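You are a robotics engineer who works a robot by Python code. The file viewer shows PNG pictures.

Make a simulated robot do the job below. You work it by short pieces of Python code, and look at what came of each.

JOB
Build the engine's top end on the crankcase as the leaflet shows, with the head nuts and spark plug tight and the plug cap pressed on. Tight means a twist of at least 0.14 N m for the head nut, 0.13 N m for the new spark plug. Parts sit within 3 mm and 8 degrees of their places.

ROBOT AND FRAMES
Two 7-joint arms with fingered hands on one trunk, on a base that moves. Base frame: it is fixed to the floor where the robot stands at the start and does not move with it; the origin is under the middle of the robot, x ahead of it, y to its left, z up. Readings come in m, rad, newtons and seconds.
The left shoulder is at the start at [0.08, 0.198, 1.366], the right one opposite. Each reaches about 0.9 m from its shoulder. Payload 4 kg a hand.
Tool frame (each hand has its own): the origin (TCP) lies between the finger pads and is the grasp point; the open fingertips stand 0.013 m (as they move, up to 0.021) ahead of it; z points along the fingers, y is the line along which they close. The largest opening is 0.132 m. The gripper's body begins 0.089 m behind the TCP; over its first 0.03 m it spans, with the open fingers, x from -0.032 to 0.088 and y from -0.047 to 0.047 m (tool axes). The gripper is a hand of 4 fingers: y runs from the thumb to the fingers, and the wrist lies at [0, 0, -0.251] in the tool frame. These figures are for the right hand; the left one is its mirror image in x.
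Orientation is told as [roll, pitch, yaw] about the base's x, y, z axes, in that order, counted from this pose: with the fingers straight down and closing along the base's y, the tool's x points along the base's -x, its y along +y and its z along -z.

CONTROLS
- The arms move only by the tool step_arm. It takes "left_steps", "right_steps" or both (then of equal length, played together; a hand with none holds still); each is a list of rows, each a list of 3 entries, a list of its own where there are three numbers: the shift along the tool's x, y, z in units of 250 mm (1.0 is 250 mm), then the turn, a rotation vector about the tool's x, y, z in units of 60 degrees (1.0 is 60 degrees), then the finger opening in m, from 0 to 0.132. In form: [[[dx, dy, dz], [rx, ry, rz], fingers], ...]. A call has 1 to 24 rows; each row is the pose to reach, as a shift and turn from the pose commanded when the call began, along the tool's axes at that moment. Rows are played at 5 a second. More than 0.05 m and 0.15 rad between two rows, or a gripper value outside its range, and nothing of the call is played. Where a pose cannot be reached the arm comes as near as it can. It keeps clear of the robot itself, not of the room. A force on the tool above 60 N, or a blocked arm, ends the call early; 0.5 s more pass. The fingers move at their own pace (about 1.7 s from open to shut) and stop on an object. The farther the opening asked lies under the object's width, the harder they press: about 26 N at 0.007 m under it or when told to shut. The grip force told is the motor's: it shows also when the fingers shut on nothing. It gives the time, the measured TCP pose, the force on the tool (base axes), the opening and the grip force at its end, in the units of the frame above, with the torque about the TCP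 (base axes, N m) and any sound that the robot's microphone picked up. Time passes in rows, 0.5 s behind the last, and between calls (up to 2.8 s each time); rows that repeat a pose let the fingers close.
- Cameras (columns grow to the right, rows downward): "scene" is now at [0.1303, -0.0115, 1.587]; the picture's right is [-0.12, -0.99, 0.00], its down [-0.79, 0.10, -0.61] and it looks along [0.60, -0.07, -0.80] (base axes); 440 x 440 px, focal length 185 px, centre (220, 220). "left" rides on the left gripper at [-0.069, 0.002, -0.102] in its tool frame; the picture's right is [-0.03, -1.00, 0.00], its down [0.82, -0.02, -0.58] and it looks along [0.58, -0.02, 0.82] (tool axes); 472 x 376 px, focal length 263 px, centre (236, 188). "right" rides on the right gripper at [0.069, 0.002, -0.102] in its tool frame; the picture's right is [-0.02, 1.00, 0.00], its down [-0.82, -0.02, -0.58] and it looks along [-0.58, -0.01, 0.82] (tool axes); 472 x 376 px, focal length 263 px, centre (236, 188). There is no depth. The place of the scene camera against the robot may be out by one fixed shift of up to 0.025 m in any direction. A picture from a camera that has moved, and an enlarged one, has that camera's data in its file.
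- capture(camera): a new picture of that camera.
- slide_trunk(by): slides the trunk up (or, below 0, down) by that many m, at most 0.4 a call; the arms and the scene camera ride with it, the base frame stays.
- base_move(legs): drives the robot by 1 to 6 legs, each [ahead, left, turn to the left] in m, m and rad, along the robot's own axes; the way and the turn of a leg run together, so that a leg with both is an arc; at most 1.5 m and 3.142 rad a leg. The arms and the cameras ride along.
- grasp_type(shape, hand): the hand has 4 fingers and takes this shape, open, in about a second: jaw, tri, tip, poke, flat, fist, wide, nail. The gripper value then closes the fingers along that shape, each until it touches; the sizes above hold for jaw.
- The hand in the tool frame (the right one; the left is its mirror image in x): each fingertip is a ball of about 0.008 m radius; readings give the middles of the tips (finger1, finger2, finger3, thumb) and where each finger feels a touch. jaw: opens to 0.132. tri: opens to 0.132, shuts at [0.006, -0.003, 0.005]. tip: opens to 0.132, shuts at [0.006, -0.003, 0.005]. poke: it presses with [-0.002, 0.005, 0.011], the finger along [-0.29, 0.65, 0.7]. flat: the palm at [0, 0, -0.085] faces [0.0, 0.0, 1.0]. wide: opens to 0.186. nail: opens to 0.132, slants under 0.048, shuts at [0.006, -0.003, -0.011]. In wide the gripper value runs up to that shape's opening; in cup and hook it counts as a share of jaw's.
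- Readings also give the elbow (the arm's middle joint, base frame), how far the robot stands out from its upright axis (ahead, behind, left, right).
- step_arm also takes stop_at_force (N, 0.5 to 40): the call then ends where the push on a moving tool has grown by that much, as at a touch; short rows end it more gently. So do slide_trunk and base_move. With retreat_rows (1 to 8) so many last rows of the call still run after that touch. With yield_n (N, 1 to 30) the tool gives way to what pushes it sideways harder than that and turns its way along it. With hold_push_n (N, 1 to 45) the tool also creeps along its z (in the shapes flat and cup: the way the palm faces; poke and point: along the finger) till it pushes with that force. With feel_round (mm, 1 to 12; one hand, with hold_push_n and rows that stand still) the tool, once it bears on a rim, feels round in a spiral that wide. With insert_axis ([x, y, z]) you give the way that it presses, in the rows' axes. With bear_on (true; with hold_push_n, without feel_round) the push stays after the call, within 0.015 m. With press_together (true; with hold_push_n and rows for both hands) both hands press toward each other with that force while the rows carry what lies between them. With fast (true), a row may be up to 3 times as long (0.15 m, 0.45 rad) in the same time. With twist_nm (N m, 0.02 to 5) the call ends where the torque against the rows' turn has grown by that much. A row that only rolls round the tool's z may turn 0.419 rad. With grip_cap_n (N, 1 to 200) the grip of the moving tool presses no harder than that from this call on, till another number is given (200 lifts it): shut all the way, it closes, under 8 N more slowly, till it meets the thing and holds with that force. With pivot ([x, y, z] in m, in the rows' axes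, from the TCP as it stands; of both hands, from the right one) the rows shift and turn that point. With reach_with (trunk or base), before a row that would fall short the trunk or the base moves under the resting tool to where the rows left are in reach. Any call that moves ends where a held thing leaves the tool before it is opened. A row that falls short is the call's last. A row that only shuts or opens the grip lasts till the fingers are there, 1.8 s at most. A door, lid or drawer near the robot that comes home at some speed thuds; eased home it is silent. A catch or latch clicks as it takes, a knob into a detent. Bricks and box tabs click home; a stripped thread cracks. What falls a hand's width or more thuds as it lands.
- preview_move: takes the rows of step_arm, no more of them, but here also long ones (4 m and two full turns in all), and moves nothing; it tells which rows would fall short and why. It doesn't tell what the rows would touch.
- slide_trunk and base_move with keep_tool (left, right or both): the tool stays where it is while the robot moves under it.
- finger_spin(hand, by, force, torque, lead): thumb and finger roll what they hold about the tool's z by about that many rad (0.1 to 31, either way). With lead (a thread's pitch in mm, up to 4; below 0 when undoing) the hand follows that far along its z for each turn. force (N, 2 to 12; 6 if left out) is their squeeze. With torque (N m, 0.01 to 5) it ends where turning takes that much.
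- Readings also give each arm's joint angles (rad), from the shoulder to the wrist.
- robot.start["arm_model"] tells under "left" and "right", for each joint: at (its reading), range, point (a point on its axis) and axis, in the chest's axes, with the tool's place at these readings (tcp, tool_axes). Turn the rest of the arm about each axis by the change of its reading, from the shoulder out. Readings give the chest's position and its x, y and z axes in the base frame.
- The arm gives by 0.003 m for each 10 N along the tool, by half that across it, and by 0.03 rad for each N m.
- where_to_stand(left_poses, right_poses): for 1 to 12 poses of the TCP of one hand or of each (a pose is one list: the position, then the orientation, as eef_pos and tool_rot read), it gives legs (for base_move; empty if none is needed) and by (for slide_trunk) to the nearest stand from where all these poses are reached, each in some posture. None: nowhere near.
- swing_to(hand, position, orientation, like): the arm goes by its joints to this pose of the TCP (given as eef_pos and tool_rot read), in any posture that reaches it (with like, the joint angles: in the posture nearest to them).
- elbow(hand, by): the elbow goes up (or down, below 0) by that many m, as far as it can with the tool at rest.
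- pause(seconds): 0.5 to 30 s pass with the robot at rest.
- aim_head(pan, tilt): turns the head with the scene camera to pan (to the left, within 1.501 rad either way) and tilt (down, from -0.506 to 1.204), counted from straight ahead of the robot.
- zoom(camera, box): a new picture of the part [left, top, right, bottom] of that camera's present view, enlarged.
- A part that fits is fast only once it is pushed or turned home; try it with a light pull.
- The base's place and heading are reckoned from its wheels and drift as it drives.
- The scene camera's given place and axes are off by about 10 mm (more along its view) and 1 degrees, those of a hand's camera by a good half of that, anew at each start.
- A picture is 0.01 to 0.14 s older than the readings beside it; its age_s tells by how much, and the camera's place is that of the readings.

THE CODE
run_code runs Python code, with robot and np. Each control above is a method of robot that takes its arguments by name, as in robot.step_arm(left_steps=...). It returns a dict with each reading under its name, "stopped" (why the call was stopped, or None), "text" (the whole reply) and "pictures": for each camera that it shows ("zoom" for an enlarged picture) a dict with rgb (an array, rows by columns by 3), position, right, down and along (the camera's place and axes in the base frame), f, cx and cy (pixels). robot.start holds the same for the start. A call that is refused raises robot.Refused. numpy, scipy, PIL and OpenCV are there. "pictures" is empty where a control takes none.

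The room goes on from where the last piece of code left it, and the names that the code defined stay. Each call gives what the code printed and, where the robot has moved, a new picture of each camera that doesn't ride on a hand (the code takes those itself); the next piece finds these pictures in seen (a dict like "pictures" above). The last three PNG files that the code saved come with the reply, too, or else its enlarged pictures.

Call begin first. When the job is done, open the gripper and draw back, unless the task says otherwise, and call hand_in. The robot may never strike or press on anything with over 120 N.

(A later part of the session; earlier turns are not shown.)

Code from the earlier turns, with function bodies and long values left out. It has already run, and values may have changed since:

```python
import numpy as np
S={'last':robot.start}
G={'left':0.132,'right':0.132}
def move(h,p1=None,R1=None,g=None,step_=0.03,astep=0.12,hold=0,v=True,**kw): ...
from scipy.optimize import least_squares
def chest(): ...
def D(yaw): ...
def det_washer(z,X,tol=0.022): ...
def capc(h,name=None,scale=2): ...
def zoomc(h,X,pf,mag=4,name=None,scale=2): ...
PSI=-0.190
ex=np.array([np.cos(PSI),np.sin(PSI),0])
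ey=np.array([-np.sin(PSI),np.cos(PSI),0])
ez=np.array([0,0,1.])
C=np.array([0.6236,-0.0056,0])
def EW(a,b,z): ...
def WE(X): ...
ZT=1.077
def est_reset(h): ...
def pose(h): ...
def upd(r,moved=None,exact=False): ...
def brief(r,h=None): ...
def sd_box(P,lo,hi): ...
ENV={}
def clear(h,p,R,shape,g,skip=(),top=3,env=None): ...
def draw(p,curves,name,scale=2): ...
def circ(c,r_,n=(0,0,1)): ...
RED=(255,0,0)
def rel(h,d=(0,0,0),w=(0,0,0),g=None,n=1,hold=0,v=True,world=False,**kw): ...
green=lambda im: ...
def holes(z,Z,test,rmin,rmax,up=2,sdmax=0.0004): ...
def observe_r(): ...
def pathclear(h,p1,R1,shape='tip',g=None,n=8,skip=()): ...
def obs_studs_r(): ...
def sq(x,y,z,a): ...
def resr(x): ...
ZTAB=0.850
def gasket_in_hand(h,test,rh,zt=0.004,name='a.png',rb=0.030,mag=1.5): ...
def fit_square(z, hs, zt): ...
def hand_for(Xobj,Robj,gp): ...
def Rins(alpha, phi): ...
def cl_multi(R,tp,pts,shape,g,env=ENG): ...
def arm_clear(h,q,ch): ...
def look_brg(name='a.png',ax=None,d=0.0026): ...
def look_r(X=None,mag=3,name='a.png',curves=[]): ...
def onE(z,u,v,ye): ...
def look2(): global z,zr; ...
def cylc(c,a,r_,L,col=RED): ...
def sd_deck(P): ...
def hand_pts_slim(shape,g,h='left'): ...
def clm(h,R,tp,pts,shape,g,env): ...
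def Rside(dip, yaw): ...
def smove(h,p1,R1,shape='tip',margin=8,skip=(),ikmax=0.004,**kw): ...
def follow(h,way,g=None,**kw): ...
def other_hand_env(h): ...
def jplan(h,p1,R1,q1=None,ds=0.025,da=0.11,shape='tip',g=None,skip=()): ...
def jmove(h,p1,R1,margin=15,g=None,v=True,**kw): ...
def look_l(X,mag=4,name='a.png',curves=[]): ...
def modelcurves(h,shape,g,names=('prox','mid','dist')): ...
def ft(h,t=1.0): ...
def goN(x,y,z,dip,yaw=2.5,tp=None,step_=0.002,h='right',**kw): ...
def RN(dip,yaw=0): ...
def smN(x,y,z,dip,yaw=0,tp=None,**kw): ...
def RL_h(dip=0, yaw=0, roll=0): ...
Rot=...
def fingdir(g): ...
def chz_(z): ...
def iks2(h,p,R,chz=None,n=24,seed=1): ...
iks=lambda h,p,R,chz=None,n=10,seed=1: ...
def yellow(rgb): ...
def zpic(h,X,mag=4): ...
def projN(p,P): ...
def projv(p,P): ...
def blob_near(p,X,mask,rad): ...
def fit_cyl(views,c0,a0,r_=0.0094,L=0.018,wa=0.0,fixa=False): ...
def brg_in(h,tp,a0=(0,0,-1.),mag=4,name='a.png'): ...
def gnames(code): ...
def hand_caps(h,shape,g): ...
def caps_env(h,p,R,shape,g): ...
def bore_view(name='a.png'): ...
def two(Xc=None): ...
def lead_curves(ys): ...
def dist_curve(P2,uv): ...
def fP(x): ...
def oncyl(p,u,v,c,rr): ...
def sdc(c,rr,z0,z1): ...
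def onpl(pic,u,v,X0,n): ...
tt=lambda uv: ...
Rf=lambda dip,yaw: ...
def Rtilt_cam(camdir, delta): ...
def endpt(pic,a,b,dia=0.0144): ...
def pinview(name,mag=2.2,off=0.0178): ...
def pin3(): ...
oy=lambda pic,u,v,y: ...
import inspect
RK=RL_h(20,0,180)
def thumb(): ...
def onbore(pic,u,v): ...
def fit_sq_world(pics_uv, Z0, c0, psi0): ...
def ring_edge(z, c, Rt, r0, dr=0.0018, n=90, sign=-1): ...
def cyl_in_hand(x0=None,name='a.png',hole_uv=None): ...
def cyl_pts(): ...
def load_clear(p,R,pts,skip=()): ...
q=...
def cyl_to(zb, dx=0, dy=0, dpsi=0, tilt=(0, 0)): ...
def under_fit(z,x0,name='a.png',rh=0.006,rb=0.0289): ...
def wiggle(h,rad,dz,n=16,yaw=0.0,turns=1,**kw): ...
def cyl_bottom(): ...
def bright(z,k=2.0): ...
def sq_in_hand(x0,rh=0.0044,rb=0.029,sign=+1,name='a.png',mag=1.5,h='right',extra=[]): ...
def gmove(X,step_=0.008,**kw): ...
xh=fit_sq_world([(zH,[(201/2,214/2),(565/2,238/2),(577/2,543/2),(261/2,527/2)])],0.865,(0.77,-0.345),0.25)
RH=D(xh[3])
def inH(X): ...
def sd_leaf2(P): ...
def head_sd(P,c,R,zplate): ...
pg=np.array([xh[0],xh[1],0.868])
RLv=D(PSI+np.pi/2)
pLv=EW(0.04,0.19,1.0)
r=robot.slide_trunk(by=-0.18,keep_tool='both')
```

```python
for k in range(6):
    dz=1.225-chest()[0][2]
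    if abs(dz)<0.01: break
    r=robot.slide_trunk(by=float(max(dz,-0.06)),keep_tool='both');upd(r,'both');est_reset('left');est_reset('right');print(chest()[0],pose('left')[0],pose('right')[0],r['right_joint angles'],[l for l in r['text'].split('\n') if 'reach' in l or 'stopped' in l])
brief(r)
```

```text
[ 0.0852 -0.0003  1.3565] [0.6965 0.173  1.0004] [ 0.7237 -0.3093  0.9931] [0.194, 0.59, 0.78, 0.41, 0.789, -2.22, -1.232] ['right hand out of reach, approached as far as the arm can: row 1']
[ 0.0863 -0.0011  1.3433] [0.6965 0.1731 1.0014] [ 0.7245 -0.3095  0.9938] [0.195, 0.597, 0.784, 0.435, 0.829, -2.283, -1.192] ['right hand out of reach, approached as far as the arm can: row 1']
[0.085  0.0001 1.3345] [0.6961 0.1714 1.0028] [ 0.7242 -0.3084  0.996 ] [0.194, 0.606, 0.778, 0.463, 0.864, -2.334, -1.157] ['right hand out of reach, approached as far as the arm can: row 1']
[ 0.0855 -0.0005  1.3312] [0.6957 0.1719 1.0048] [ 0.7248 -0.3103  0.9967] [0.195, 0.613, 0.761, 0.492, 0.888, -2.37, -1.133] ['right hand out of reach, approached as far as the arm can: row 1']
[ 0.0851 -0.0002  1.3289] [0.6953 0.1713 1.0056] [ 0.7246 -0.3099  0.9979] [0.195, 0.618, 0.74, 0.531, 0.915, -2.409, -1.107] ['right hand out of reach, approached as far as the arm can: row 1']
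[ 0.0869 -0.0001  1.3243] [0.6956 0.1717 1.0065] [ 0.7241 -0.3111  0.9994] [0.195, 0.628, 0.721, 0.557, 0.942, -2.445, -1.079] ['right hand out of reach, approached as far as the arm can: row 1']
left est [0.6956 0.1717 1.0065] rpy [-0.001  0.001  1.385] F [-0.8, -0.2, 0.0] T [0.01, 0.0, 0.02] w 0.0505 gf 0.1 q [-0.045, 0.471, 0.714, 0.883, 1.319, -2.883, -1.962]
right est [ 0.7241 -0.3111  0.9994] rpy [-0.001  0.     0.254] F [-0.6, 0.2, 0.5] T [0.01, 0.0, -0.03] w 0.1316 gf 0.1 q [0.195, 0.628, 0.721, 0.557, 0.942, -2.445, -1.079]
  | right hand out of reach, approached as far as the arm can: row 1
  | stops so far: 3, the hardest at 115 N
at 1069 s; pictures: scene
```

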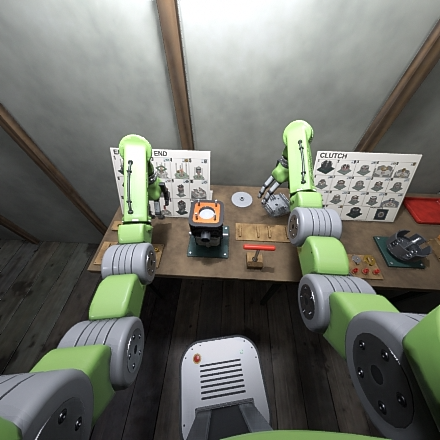

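```python
for h in ('left','right'):
    p,R=pose(h);c_,Rc_=chest();print(h,clear(h,p-ez*0.07,R,'tip',G[h]),arm_clear(h,np.array(S['last'][h+'_joint angles']),(c_-ez*0.07,Rc_)))
r=robot.slide_trunk(by=-0.065);upd(r,'both');est_reset('left');est_reset('right');brief(r);print(chest()[0])
p0,Rs=pose('right')
rows=[]
for X in [np.array([xh[0],xh[1],0.935]),pg]:
    rows.append([list(map(float,Rs.T@(X-p0)/0.25)),list(map(float,Rot.from_matrix(Rs.T@RH).as_rotvec()/(np.pi/3))),0.132])
print(robot.preview_move(right_steps=rows)['text'])
```

```text
left [(50.1, 'leaflet', 'prox'), (64.9, 'cylE', 'box'), (73.4, 'table', 'dist')] (74, 'cylE', 2)
right [(33.1, 'head', 'dist'), (51.6, 'gstand', 'dist'), (62.0, 'leaf2', 'mid')] (73, 'wrench', 2)
left est [0.6949 0.1722 0.9423] rpy [-0.001  0.001  1.385] F [0.1, 0.6, -1.0] T [0.02, 0.03, -0.02] w 0.0505 gf 0.2 q [-0.045, 0.476, 0.695, 0.901, 1.325, -2.889, -1.957]
right est [ 0.7234 -0.3109  0.9355] rpy [-0.001  0.     0.254] F [-0.9, 0.1, -0.7] T [0.01, -0.01, -0.02] w 0.1316 gf 0.0 q [0.195, 0.63, 0.7, 0.578, 0.948, -2.452, -1.075]
  | stops so far: 3, the hardest at 115 N
[ 0.0847 -0.0004  1.2623]
right hand would fall short: row 2 (row 2: the arm is stretched; short by 0.007 m and 0.0 rad; the last pose is in reach with the trunk moved by -0.05 m; with reach_with the robot looks for a place from which the rows are in reach)
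right fingertips at the last pose, as now bent (base frame): [[0.741, -0.289, 0.862], [0.775, -0.28, 0.862], [0.813, -0.423, 0.862], [0.778, -0.432, 0.862]]
at 1071 s; pictures: scene
```

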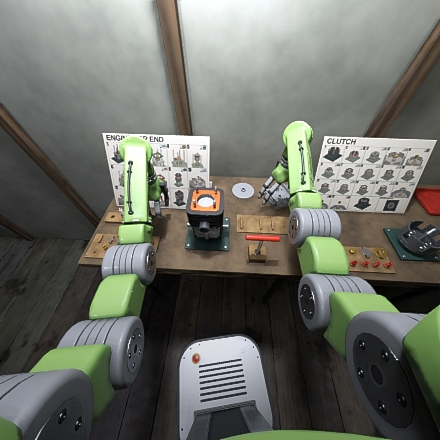

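```python
r=smove('right',np.array([xh[0],xh[1],0.97]),RH,'tip',margin=15,g=0.132)
pl=EW(0.05,0.17,0.985)
r=smove('left',pl,RLv,'tip',margin=15,g=0.04)
for h in ('left','right'):
    p,R=pose(h);c_,Rc_=chest();print(h,clear(h,p-ez*0.055,R,'tip',G[h]),arm_clear(h,np.array(S['last'][h+'_joint angles']),(c_-ez*0.055,Rc_)))
r=robot.slide_trunk(by=-0.052);upd(r,'both');est_reset('left');est_reset('right');brief(r);print(chest()[0])
pH=capc('right','c.png');zH=zoomc('right',xh[:3],pH,1.7);draw(zH,[(circ(xh[:3]+RH@np.array([a,b,0]),0.0044),RED) for a in (-.031,.031) for b in (-.031,.031)],'a.png')
```

```text
right est [ 0.7772 -0.3567  0.9706] rpy [0.001 0.002 0.255] F [0.0, -0.2, -0.1] T [0.0, 0.0, 0.02] w 0.1316 gf 0.1 q [0.251, 1.187, 0.195, 0.375, 0.773, -2.192, -1.306]
  | stops so far: 3, the hardest at 115 N
left est [0.7047 0.1518 0.9845] rpy [-0.     0.     1.382] F [0.2, -0.5, -0.2] T [0.01, 0.01, 0.01] w 0.0395 gf 0.0 q [-0.082, 0.525, 0.869, 0.675, 1.323, -2.887, -1.922]
  | stops so far: 3, the hardest at 115 N
left [(37.4, 'leaflet', 'prox'), (46.9, 'cylE', 'box'), (66.4, 'table', 'dist')] (56, 'cylE', 2)
right [(22.4, 'head', 'dist'), (27.1, 'leaf2', 'mid'), (48.5, 'disc2', 'dist')] (61, 'leaf2', 3)
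left est [0.7044 0.1509 0.9318] rpy [-0.001  0.001  1.385] F [0.6, 0.2, 0.1] T [0.0, -0.03, -0.02] w 0.0396 gf 0.1 q [-0.082, 0.525, 0.878, 0.663, 1.304, -2.866, -1.941]
right est [ 0.7779 -0.3584  0.9188] rpy [-0.002 -0.003  0.254] F [0.3, 0.2, 0.4] T [-0.02, -0.01, -0.03] w 0.1316 gf 0.1 q [0.251, 1.192, 0.182, 0.387, 0.77, -2.187, -1.309]
  | stops so far: 3, the hardest at 115 N
[ 0.0846 -0.0002  1.2114]
at 1074 s; pictures: scene, c.png, a.png
```

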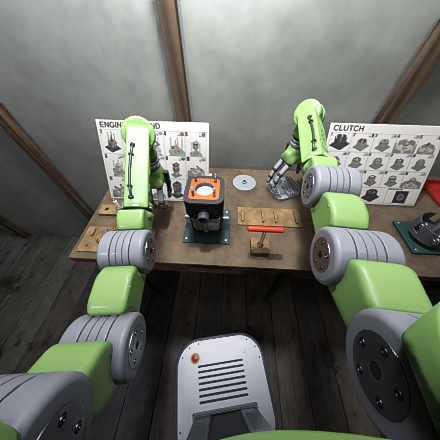

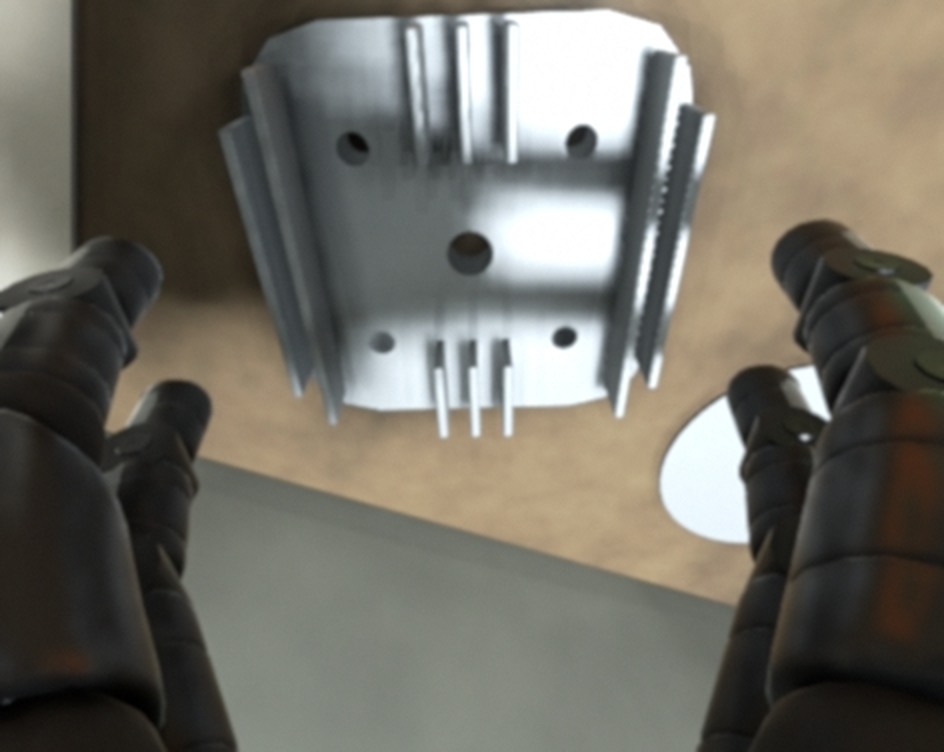

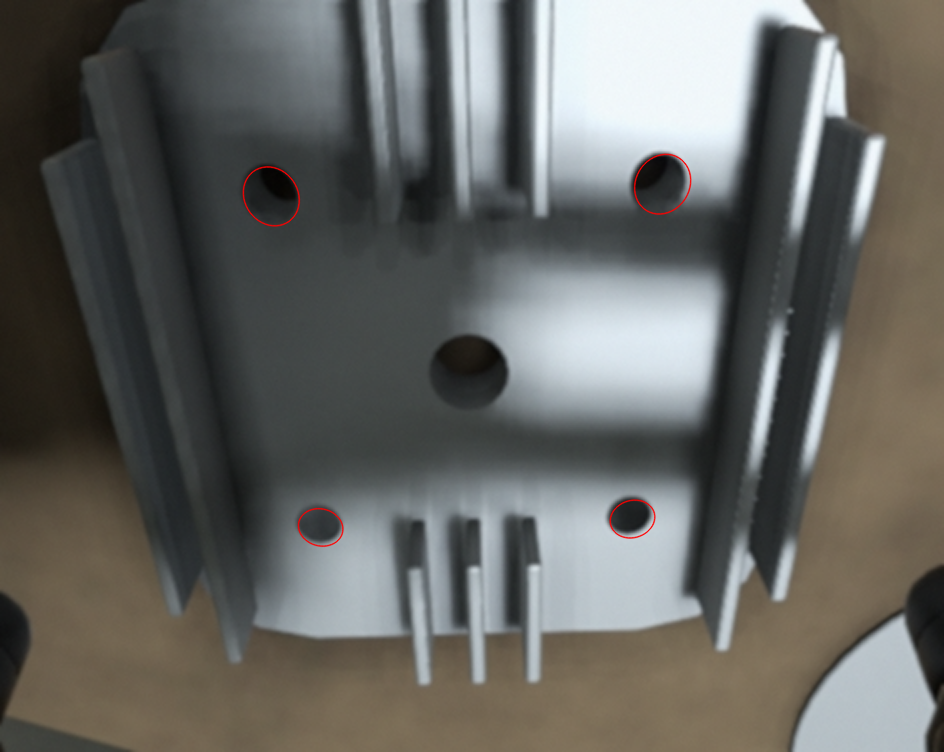

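```python
def head_in_hand(x0,name='a.png',mag=1.5,extra=[]):
    h='right';pf=capc(h);x=np.array(x0,float)
    z=zoomc(h,pf['tcp']+pf['Rt']@x[:3],pf,mag);zz=bright(z,1.5)
    M=np.array([[-1,-1,0],[-1,1,0],[1,1,0],[1,-1,0]])*0.031
    for it in range(3):
        Rg=z['Rt']@Rot.from_rotvec(x[3:]).as_matrix();c=z['tcp']+z['Rt']@x[:3];dr=0.003 if it==0 else 0.0015
        E=[(np.zeros(3),0.0072,ring_edge(zz,c,Rg,0.0072,dr,50,1))]+[(m,0.0044,ring_edge(zz,c+Rg@m,Rg,0.0044,dr,30,1)) for m in M]
        def res(x):
            Rg=z['Rt']@Rot.from_rotvec(x[3:]).as_matrix();c=z['tcp']+z['Rt']@x[:3];o=[]
            for m,r_,uv in E:
                if len(uv)==0: continue
                P=np.array([onpl(z,u,v,c,Rg[:,2]) for u,v in uv]);o.append((np.linalg.norm(P-c-Rg@m,axis=1)-r_)*1000)
            return np.concatenate(o)
        s=least_squares(res,x,x_scale=1e-3,loss='cauchy',f_scale=0.2);x=s.x
    print('in hand',np.round(x,4),'n',[len(e[2]) for e in E],'med',np.round(np.median(np.abs(s.fun)),3))
    Rg=z['Rt']@Rot.from_rotvec(x[3:]).as_matrix();c=z['tcp']+z['Rt']@x[:3]
    if name: draw(z,[(circ(c+Rg@m,r_,Rg[:,2]),RED) for m,r_,_ in E]+extra,name)
    return x
r=smove('right',np.array([xh[0],xh[1],0.895]),RH,'tip',margin=3,g=0.132,step_=0.01,hold=1,v=False)
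gh=head_in_hand([0,0,0.0284,0,0,0],name=None)
p,R=pose('right');c_=p+R@gh[:3];print(c_)
r=smove('right',np.array([c_[0],c_[1],0.8675]),RH,'tip',margin=3,g=0.132,step_=0.004,hold=2,stop_at_force=4)
r=rel('right',g=0.121,hold=1,grip_cap_n=20,v=False)
r=rel('right',g=0.10,hold=3,grip_cap_n=20)
r=rel('right',d=(0,0,0.012),world=True,n=6,hold=2)
gh=head_in_hand([0,0,0.001,0,0,0])
```

```text
in hand [-0.0011 -0.0011  0.0299  0.0045  0.011   0.0009] n [45, 24, 30, 25, 29] med 0.105
[ 0.7771 -0.3572  0.8654]
right est [ 0.777  -0.3572  0.8675] rpy [-0.    -0.     0.255] F [-0.4, 0.7, 0.3] T [0.01, 0.02, 0.0] w 0.1316 gf 0.0 q [0.251, 1.155, 0.103, 0.419, 0.693, -2.058, -1.384]
  | left_mean force: [-0.16, -0.1, -0.19]
  | right_mean force: [-0.21, 0.26, 0.0]
  | stops so far: 3, the hardest at 115 N
right est [ 0.7769 -0.3573  0.8676] rpy [-0.001 -0.001  0.255] F [1.8, -2.3, 1.4] T [0.01, 0.06, 0.05] w 0.1187 gf 19.8 q [0.251, 1.157, 0.101, 0.417, 0.695, -2.058, -1.386]
  | left_mean force: [-0.07, -0.05, -0.03]
  | right_mean force: [0.58, -1.13, 0.6]
  | right_touch: [[0.0184, 0.061, 0.0066], [-0.0184, 0.0599, 0.0043], [-0.0172, -0.0597, 0.0059], [0.0184, -0.0602, 0.0035]]
  | stops so far: 3, the hardest at 115 N
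right est [ 0.7768 -0.3577  0.8794] rpy [-0.001 -0.001  0.255] F [-0.3, -0.3, -5.1] T [0.01, -0.01, 0.0] w 0.1186 gf 20.4 q [0.253, 1.154, 0.133, 0.412, 0.712, -2.093, -1.367]
  | left_mean force: [0.06, 0.13, 0.48]
  | right_mean force: [0.48, -0.33, -5.16]
  | right_touch: [[0.0181, 0.0599, 0.0059], [-0.0181, 0.0598, 0.005], [-0.0173, -0.0593, 0.0066], [0.0174, -0.0601, 0.0041]]
  | stops so far: 3, the hardest at 115 N
in hand [-0.0009  0.0001  0.0022  0.0056  0.0071 -0.0003] n [27, 30, 30, 18, 14] med 0.096
at 1082 s; pictures: scene, a.png
```

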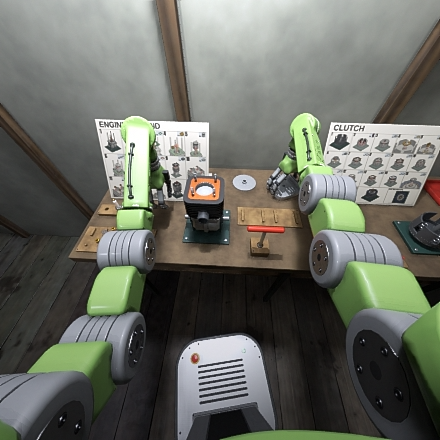

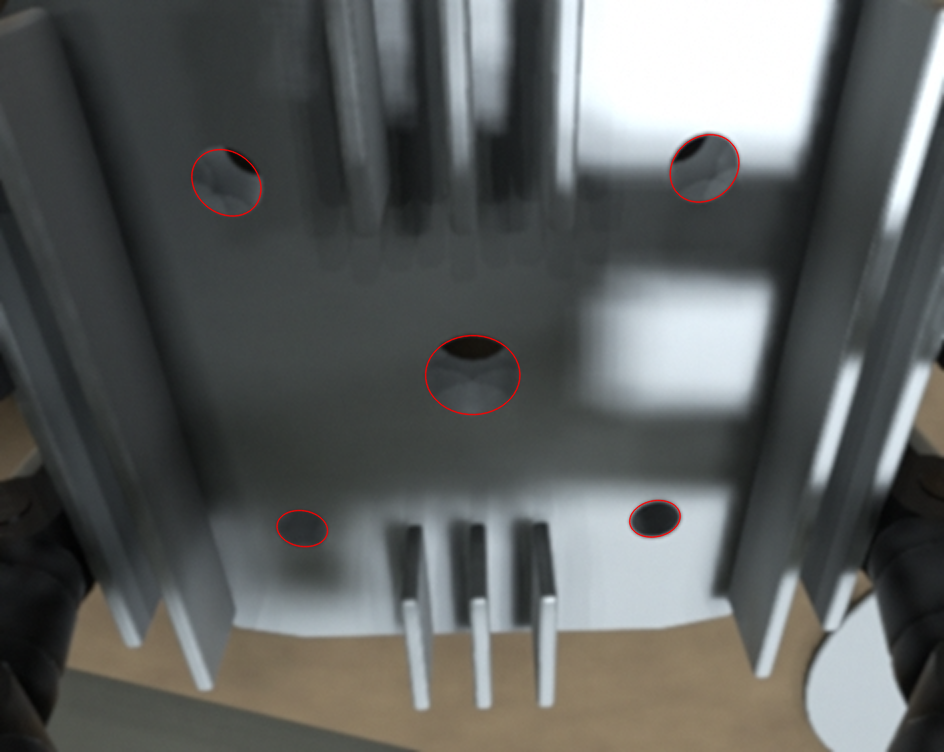

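```python
del ENV['head']
r=move('right',np.array([0.765,-0.34,0.915]),RH,step_=0.01,v=False)
r=smove('right',np.array([0.72,-0.26,0.92]),D(PSI),'tip',margin=20,step_=0.012,astep=0.06)
r=robot.slide_trunk(by=0.195);upd(r,'both');est_reset('left');est_reset('right');brief(r);print(chest()[0])
gh=head_in_hand(gh,name=None)
pLo=EW(0,0.145,1.035)
print(pathclear('left',pLo,RK,'tip',0.132,12))
r=smove('left',EW(0.0,0.17,1.06),RL_h(55,0,180),'tip',margin=15,g=0.132,v=False)
r=smove('left',pLo,RK,'tip',margin=15,g=0.132)
gh=head_in_hand(gh,name=None)
capc('left','a.png')
```

```text
right est [ 0.7197 -0.2593  0.9192] rpy [ 0.002  0.001 -0.188] F [0.1, -0.1, -5.4] T [-0.01, 0.0, 0.03] w 0.1186 gf 20.3 q [0.108, 0.581, 0.96, 0.393, 0.993, -2.505, -0.508]
  | right_touch: [[0.0185, 0.0601, 0.0059], [-0.0178, 0.06, 0.005], [-0.0183, -0.0597, 0.0061], [0.0183, -0.0596, 0.0048]]
  | stops so far: 3, the hardest at 115 N
left est [0.706  0.1512 1.1264] rpy [0.001 0.001 1.385] F [0.3, -0.2, -0.1] T [-0.03, -0.03, -0.01] w 0.0396 gf 0.0 q [-0.082, 0.527, 0.915, 0.621, 1.3, -2.864, -1.944]
right est [ 0.7201 -0.259   1.1157] rpy [ 0.005  0.003 -0.185] F [-0.1, 0.4, -5.0] T [-0.03, 0.02, -0.03] w 0.1186 gf 19.7 q [0.11, 0.581, 0.998, 0.349, 0.986, -2.494, -0.515]
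  | right_touch: [[0.0185, 0.06, 0.0067], [-0.0175, 0.0603, 0.0052], [-0.0181, -0.0594, 0.0057], [0.0171, -0.0598, 0.0035]]
  | stops so far: 3, the hardest at 115 N
[ 0.0863 -0.0007  1.3989]
in hand [-0.0009 -0.      0.0024  0.0074  0.0028  0.0001] n [39, 30, 30, 30, 27] med 0.075
((66.1, 'leaflet', 'mid'), np.float64(0.0001))
left est [0.6517 0.1376 1.0343] rpy [0.003 1.222 1.384] F [0.1, -0.3, 0.3] T [0.05, -0.02, 0.0] w 0.1315 gf 0.0 q [0.314, 0.689, 0.417, 0.188, 2.035, -2.48, -2.632]
  | right_touch: [[0.0183, 0.0605, 0.006], [-0.0185, 0.0604, 0.0048], [-0.0183, -0.0599, 0.0069], [0.0178, -0.0604, 0.0039]]
  | stops so far: 3, the hardest at 115 N
in hand [-0.0009  0.      0.0025  0.0079  0.0025  0.0005] n [37, 30, 30, 30, 30] med 0.068
at 1092 s; pictures: scene, a.png
```

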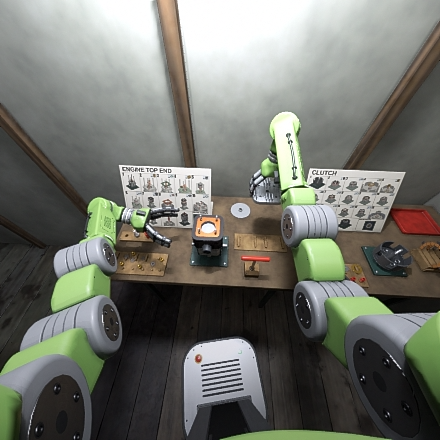

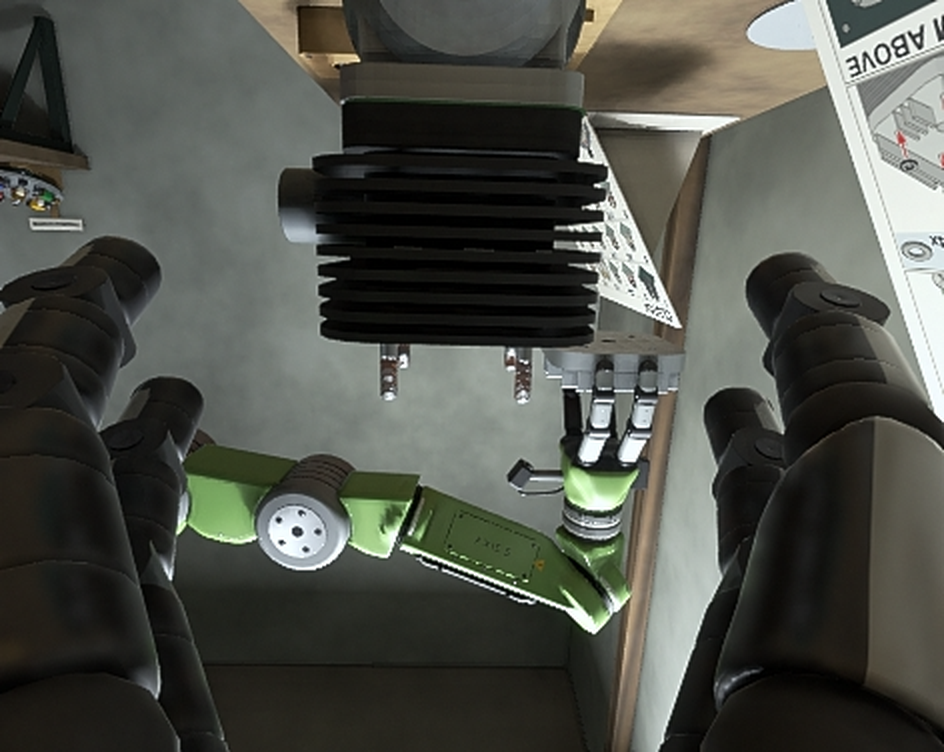

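```python
HT=0.016
def head_to(zb,dx=0,dy=0): return hand_for(EW(dx,dy,zb+HT),D(PSI),gh)
r=smove('right',np.array([0.68,-0.12,1.122]),D(PSI),'tip',margin=20,step_=0.012,v=False)
p1,R1=head_to(1.10,0.0002,0.0003);r=move('right',p1,R1,step_=0.012,v=False)
p1,R1=head_to(1.0845,0.0002,0.0003);r=move('right',p1,R1,step_=0.003,hold=1)
gh=head_in_hand(gh,name='a.png')
zL=zpic('left',EW(0,0,1.080),4.0);draw(bright(zL,1.5),[],'b.png')
```

```text
right est [ 0.623  -0.0054  1.1022] rpy [ 0.008 -0.003 -0.189] F [0.2, -0.9, -5.6] T [-0.02, -0.02, 0.01] w 0.1186 gf 20.0 q [-0.393, 0.168, 1.393, 0.377, 0.988, -2.496, -0.01]
  | right_touch: [[0.0182, 0.0601, 0.0052], [-0.018, 0.0595, 0.0051], [-0.018, -0.0598, 0.0055], [0.018, -0.06, 0.0039]]
  | stops so far: 3, the hardest at 115 N
in hand [-0.0009 -0.      0.0025  0.0052  0.0082 -0.0003] n [50, 30, 30, 25, 30] med 0.1
at 1100 s; pictures: scene, a.png, b.png
```

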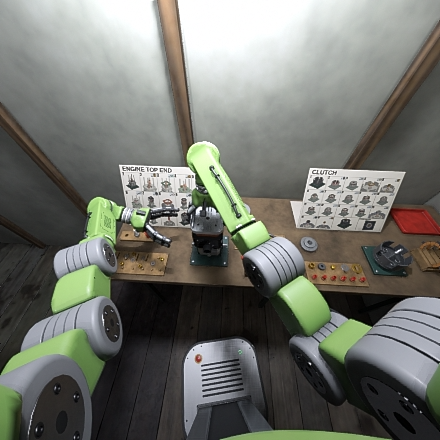

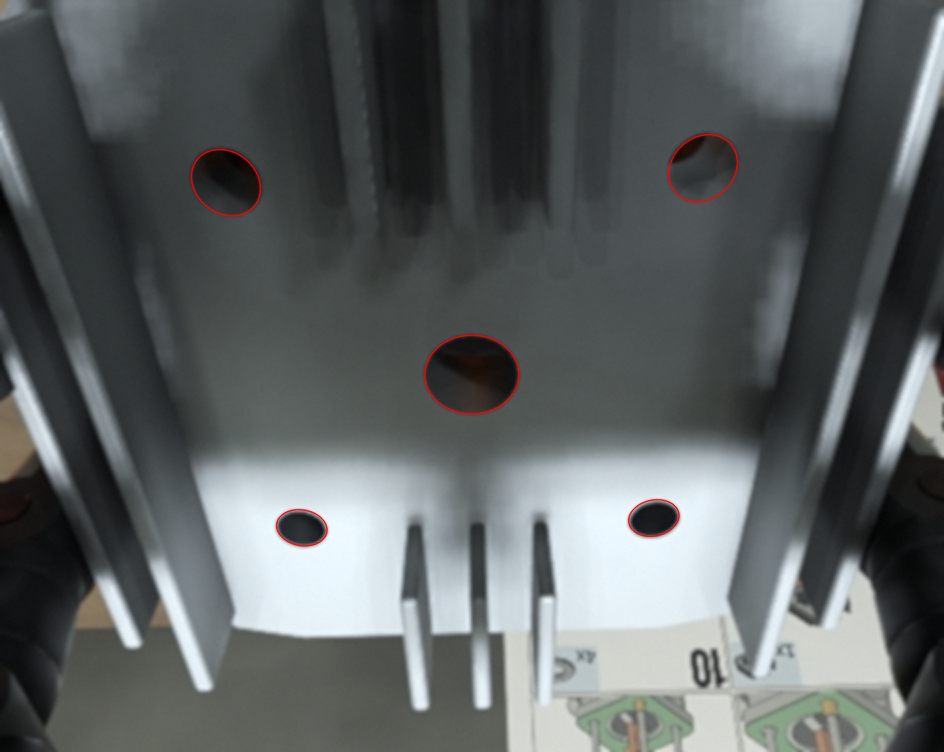

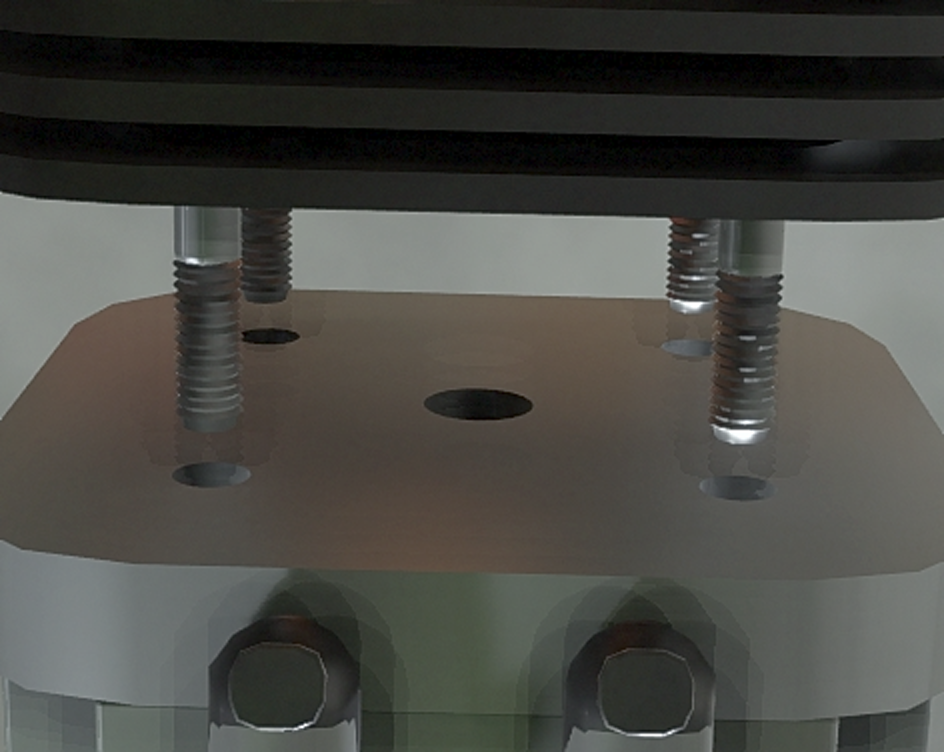

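```python
xs=fit_sq_world([(zL,[(211/2,474/2),(737/2,488/2),(270.5/2,336/2),(689/2,348/2)])],1.084,C,PSI)
xt=fit_sq_world([(zL,[(209/2,425/2),(741/2,437/2),(266/2,297/2),(692/2,308/2)])],ZT,C,PSI)
p,R=pose('right');Rg=R@Rot.from_rotvec(gh[3:]).as_matrix();w=Rot.from_matrix(Rg@D(PSI).T).as_rotvec();print(WE(p+R@gh[:3]+Rg@np.array([0,0,HT])),np.round([w@ex,w@ey,w[2]],4))
```

```text
centre [ 0.6241 -0.0073  1.0843] E [ 0.0008 -0.0016  1.0843] yaw -0.1769 res px 1.59
centre [ 0.6243 -0.0058  1.0778] E [ 0.0007 -0.      1.0778] yaw -0.1815 res px 0.76
[0.0002 0.0003 1.0836] [0.0038 0.0052 0.0025]
at 1100 s; pictures: none, as the robot has not moved
```

```python
p,R=pose('right')
dR=Rot.from_rotvec(-ex*0.002-ey*0.003).as_matrix()
r=move('right',p+ey*0.0007-ez*0.003,dR@R,hold=1,v=False)
p,R=pose('right')
r=move('right',p-ez*0.012,R,step_=0.001,hold=2,stop_at_force=3.5)
if not r['stopped']:
    p,R=pose('right')
    r=move('right',p-ez*0.0135,R,step_=0.001,hold=2,stop_at_force=3.5)
ft('right',0.6)
r=smove('left',EW(0,0.145,1.082),RK,'tip',margin=15,g=0.132,v=False)
zL=zpic('left',EW(0,0,1.055),3.3);draw(bright(zL,1.5),[],'b.png')
capc('right','a.png')
```

```text
right est [ 0.6232 -0.0045  1.0953] rpy [ 0.01  -0.013 -0.187] F [-0.3, -0.1, -4.6] T [-0.02, 0.01, -0.01] w 0.1186 gf 19.8 q [-0.398, 0.155, 1.375, 0.401, 0.962, -2.471, -0.026]
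STOPPED: stopped in row 7 (right hand): the force on the tool changed by as much as was asked; the commanded pose now lies on the row's line, as far along as the tool got
  | right_touch: [[0.0183, 0.0595, 0.0054], [-0.0179, 0.0591, 0.0053], [-0.0184, -0.0595, 0.0061], [0.019, -0.06, 0.0045]]
  | stops so far: 3, the hardest at 115 N
  | stopped in row 7 (right hand): the force on the tool changed by as much as was asked; the commanded pose now lies on the row's line, as far along as the tool got
F [-0.81 -0.83 -4.66] tau [-0.05, -0.03, 0.0] pos [-0.0006  0.001   1.0953] rot [0.01, -0.013, -0.187] w 0.1186 gf 19.3
  tips [[0.0183, 0.0636, 0.006], [-0.0181, 0.0647, 0.0065], [-0.0179, -0.0645, 0.0061], [0.0178, -0.0662, 0.0052]] [('right_touch', [[0.0178, 0.0607, 0.006], [-0.0176, 0.0603, 0.0055], [-0.0179, -0.06, 0.0054], [0.0192, -0.0596, 0.0038]])]
at 1105 s; pictures: scene, b.png, a.png
```

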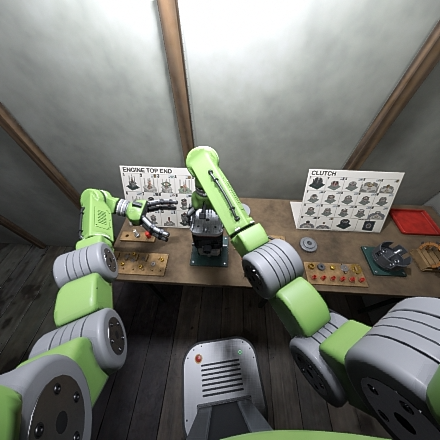

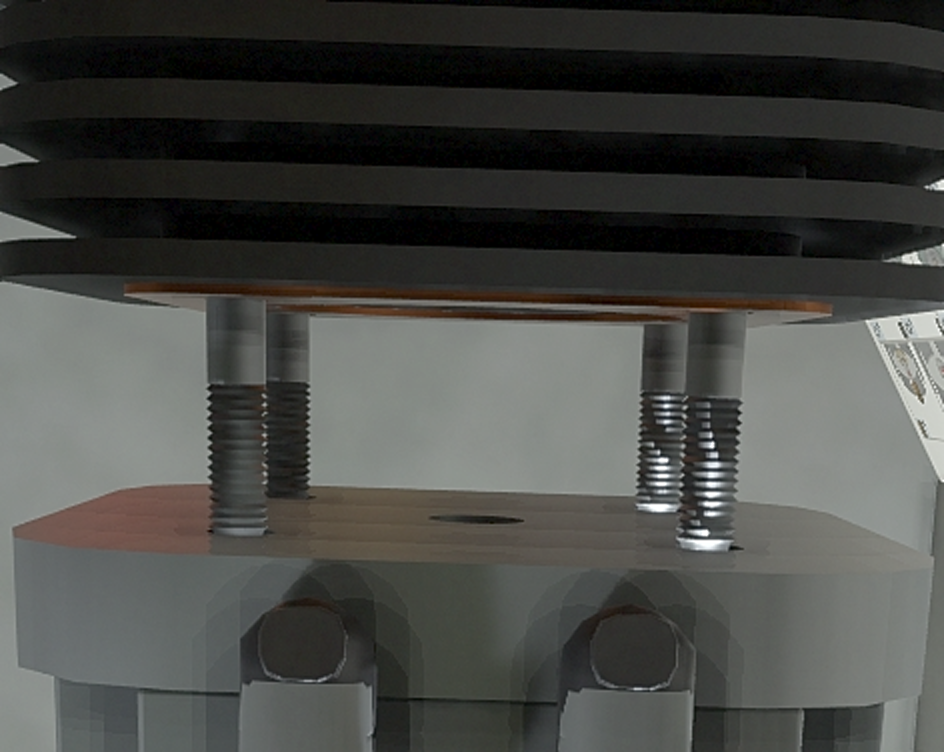

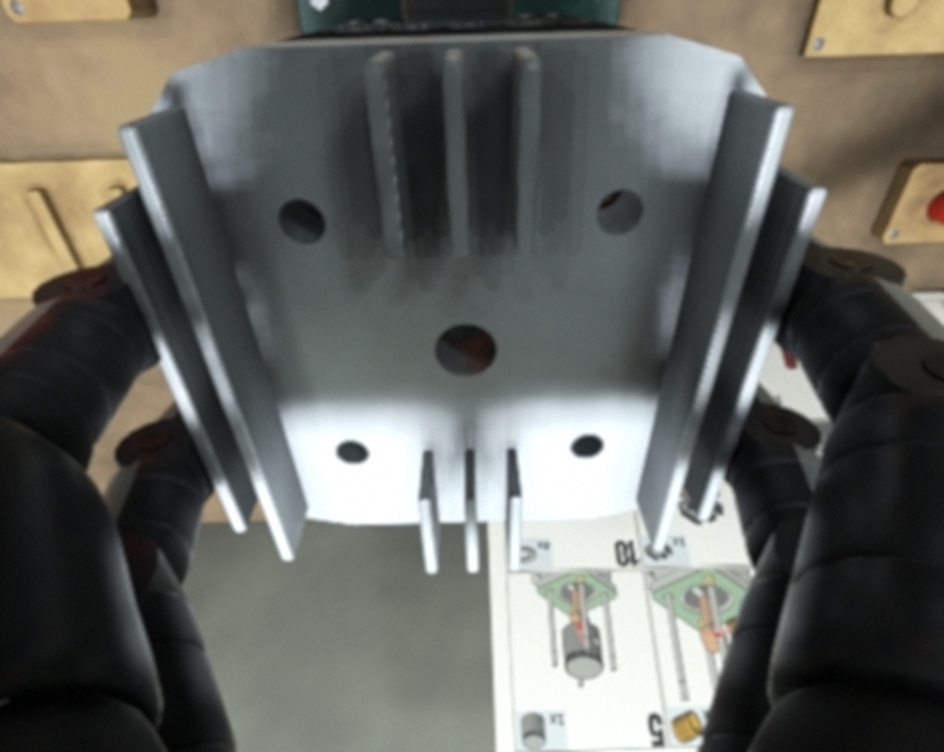

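```python
p,R=pose('right')
r=move('right',p+ez*0.002,R,hold=1,v=False)
p,R=pose('right')
dR=Rot.from_rotvec(np.array([-0.003,0.005,-0.002])).as_matrix()
r=move('right',p-ey*0.0009-ex*0.0004,dR@R,hold=2)
p,R=pose('right')
r=move('right',p-ez*0.010,R,step_=0.001,hold=2,stop_at_force=4)
ft('right',0.6)
zL=zpic('left',EW(0,0,1.065),3.3);draw(bright(zL,1.5),[],'b.png')
```

```text
right est [ 0.6231 -0.0054  1.0971] rpy [ 0.004 -0.005 -0.191] F [-0.3, -1.0, -5.7] T [0.01, -0.03, 0.0] w 0.1186 gf 20.1 q [-0.396, 0.15, 1.372, 0.405, 0.96, -2.466, -0.03]
  | left_mean force: [0.18, 0.23, 0.01]
  | right_mean force: [0.01, -0.13, -5.3]
  | right_touch: [[0.0169, 0.06, 0.0057], [-0.0178, 0.0602, 0.0053], [-0.0175, -0.059, 0.006], [0.0183, -0.0601, 0.0044]]
  | stops so far: 3, the hardest at 115 N
right est [ 0.6225 -0.0051  1.0873] rpy [ 0.004 -0.006 -0.19 ] F [0.2, 0.2, -5.7] T [-0.02, -0.03, 0.02] w 0.1186 gf 20.1 q [-0.396, 0.141, 1.353, 0.421, 0.942, -2.445, -0.045]
  | left_mean force: [-0.01, -0.01, -0.22]
  | right_mean force: [0.01, 0.32, -4.99]
  | right_touch: [[0.018, 0.0598, 0.0062], [-0.0179, 0.06, 0.0056], [-0.0177, -0.0604, 0.0057], [0.0174, -0.06, 0.0035]]
  | stops so far: 3, the hardest at 115 N
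F [ 0.15 -0.3  -5.56] tau [0.01, 0.04, -0.05] pos [-0.0031  0.0008  1.0878] rot [0.006, -0.008, -0.187] w 0.1186 gf 20.3
  tips [[0.018, 0.065, 0.0063], [-0.0181, 0.0647, 0.0065], [-0.0179, -0.0645, 0.0061], [0.0178, -0.0662, 0.0052]] [('right_touch', [[0.0187, 0.06, 0.006], [-0.0188, 0.0595, 0.005], [-0.018, -0.0598, 0.006], [0.0182, -0.0607, 0.0035]])]
at 1110 s; pictures: scene, b.png
```

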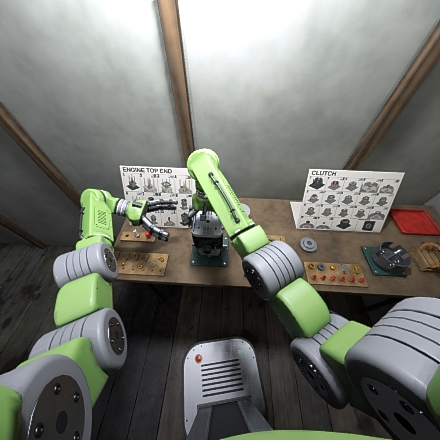

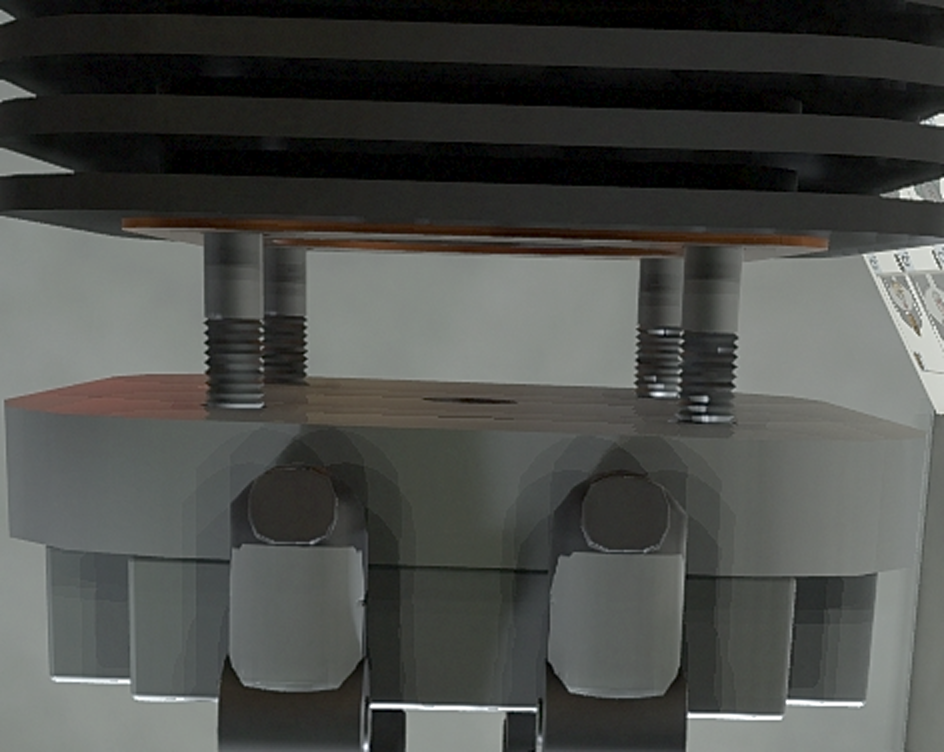

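```python
p,R=pose('right')
r=move('right',p-ez*0.0145,R,step_=0.001,hold=1,stop_at_force=4)
zL=zpic('left',EW(0,0,1.055),3.3);draw(bright(zL,1.5),[],'a.png')
if not r['stopped']:
    r=rel('right',g=0.132,hold=2)
    r=rel('right',[0,0,0.05],n=5,world=True,hold=1)
    zL=zpic('left',EW(0,0,1.055),3.3);draw(bright(zL,1.5),[],'b.png')
    z=zpic('right',EW(0,0,1.064),1.7);draw(z,[],'c.png')
```

```text
right est [ 0.6224 -0.0052  1.0729] rpy [ 0.005 -0.007 -0.189] F [-0.6, -0.2, -5.5] T [0.03, 0.01, 0.03] w 0.1188 gf 20.1 q [-0.396, 0.133, 1.314, 0.447, 0.913, -2.403, -0.077]
  | right_touch: [[0.0179, 0.0608, 0.006], [-0.0173, 0.0607, 0.0046], [-0.0184, -0.0604, 0.0062], [0.018, -0.0597, 0.0043]]
  | stops so far: 3, the hardest at 115 N
right est [ 0.6225 -0.0051  1.0728] rpy [ 0.005 -0.007 -0.188] F [0.3, 0.2, -0.4] T [-0.02, 0.01, 0.01] w 0.1317 gf 0.1 q [-0.396, 0.133, 1.314, 0.447, 0.911, -2.403, -0.077]
  | left_mean force: [-0.08, -0.02, -0.02]
  | right_mean force: [-0.13, -0.11, -1.79]
  | stops so far: 3, the hardest at 115 N
right est [ 0.6226 -0.0053  1.1229] rpy [ 0.005 -0.008 -0.188] F [-0.1, 0.1, 0.0] T [0.02, -0.02, 0.02] w 0.1317 gf 0.1 q [-0.394, 0.192, 1.436, 0.325, 1.0, -2.52, 0.009]
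  | stops so far: 3, the hardest at 115 N
at 1116 s; pictures: scene, a.png, b.png, c.png
```

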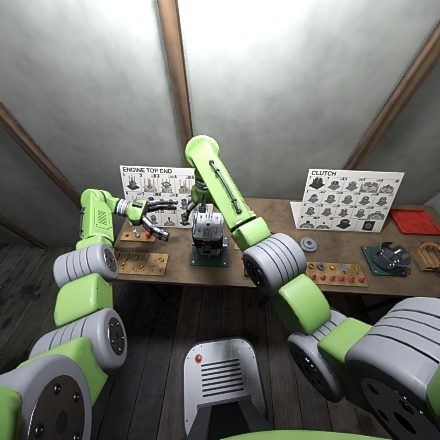

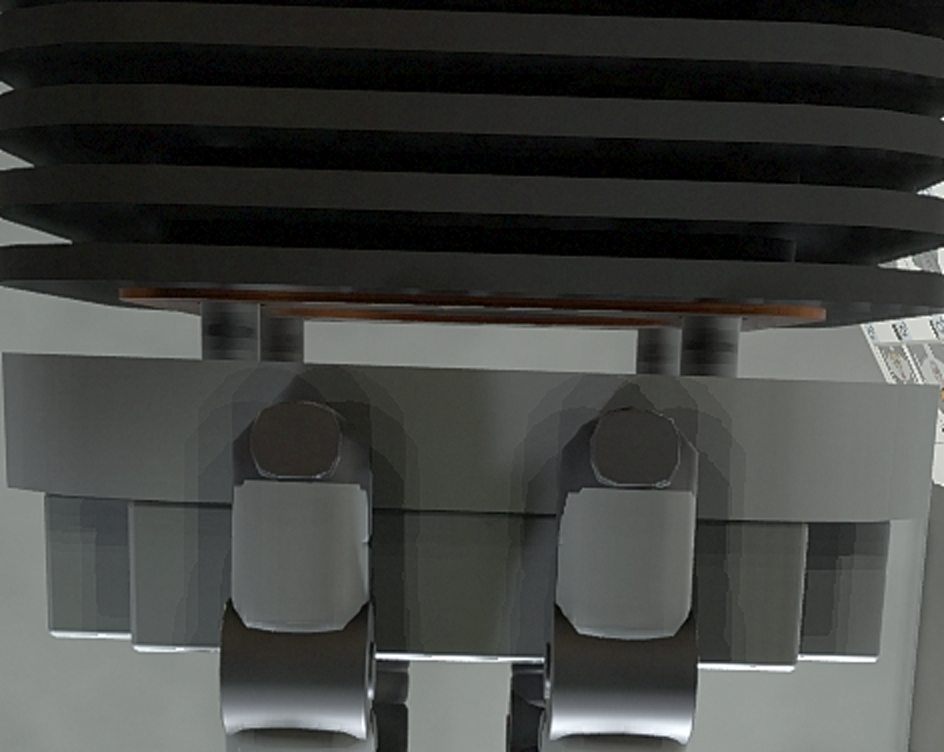

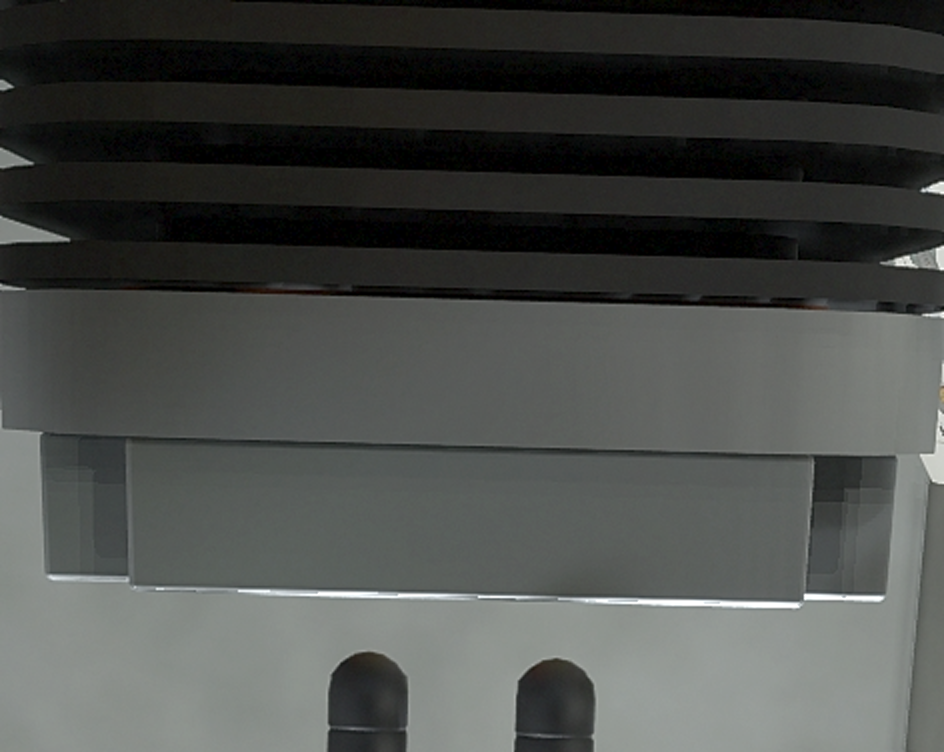

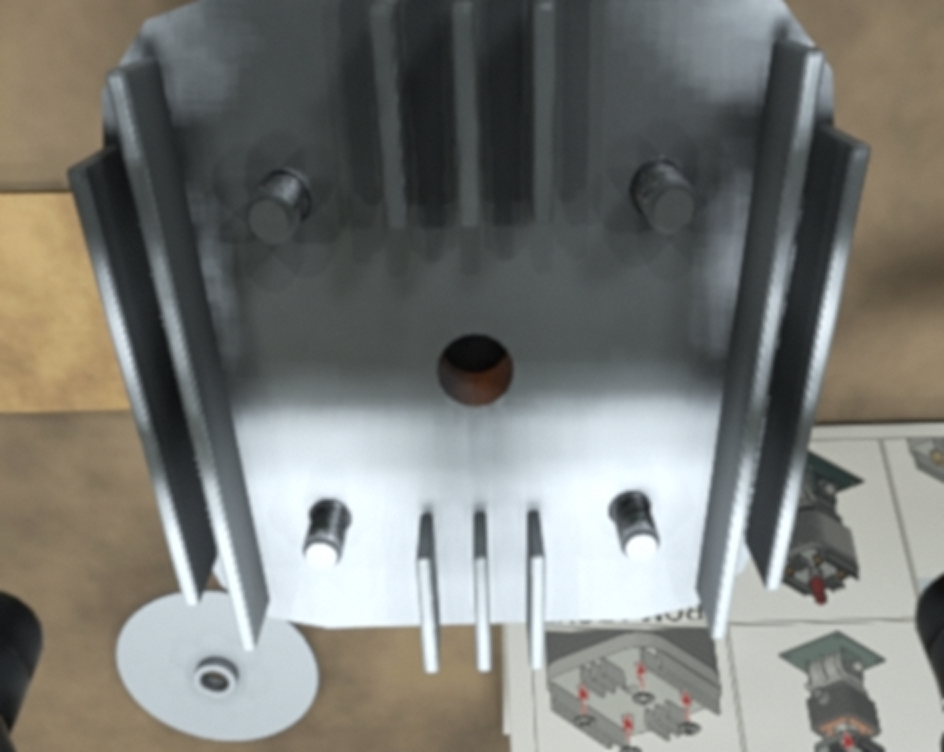

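```python
z=zpic('right',EW(0,0,1.064),1.7)
xhd=fit_sq_world([(z,[(283/2,194/2),(660/2,184/2),(632/2,509/2),(330/2,517/2)])],1.0635,C,PSI)
ZH=1.0635
ENV['headE']=lambda P: head_sd(P,C,D(PSI),ZH)
r=smove('right',EW(0.07,-0.20,1.12),D(PSI),'tip',margin=15,g=0.10,v=False)
r=smove('left',EW(-0.02,0.22,1.05),RL_h(55,0,180),'tip',margin=15,g=0.10,v=False)
r=smove('left',EW(-0.055,0.27,0.97),RLv,'tip',margin=15,g=0.10,hold=1)
pB=capc('left','a.png')
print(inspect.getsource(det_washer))
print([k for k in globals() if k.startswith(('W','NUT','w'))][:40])
```

```text
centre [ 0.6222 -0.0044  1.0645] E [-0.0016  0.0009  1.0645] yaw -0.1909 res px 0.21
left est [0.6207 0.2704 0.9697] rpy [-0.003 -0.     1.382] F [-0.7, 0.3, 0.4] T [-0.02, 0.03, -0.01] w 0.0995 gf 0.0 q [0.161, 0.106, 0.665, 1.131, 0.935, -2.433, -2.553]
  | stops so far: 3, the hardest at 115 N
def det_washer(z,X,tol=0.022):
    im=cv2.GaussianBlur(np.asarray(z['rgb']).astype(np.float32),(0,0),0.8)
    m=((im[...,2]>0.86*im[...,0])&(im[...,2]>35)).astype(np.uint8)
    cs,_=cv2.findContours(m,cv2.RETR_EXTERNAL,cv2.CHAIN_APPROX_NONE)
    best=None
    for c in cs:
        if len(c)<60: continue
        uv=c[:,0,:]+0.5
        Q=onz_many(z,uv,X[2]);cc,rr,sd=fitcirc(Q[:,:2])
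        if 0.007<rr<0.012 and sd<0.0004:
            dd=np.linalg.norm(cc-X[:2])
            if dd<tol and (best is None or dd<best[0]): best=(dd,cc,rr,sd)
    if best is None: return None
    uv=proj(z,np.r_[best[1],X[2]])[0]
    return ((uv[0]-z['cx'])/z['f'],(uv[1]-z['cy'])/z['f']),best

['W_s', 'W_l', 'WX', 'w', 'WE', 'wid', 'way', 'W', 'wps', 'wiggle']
at 1123 s; pictures: scene, a.png
```

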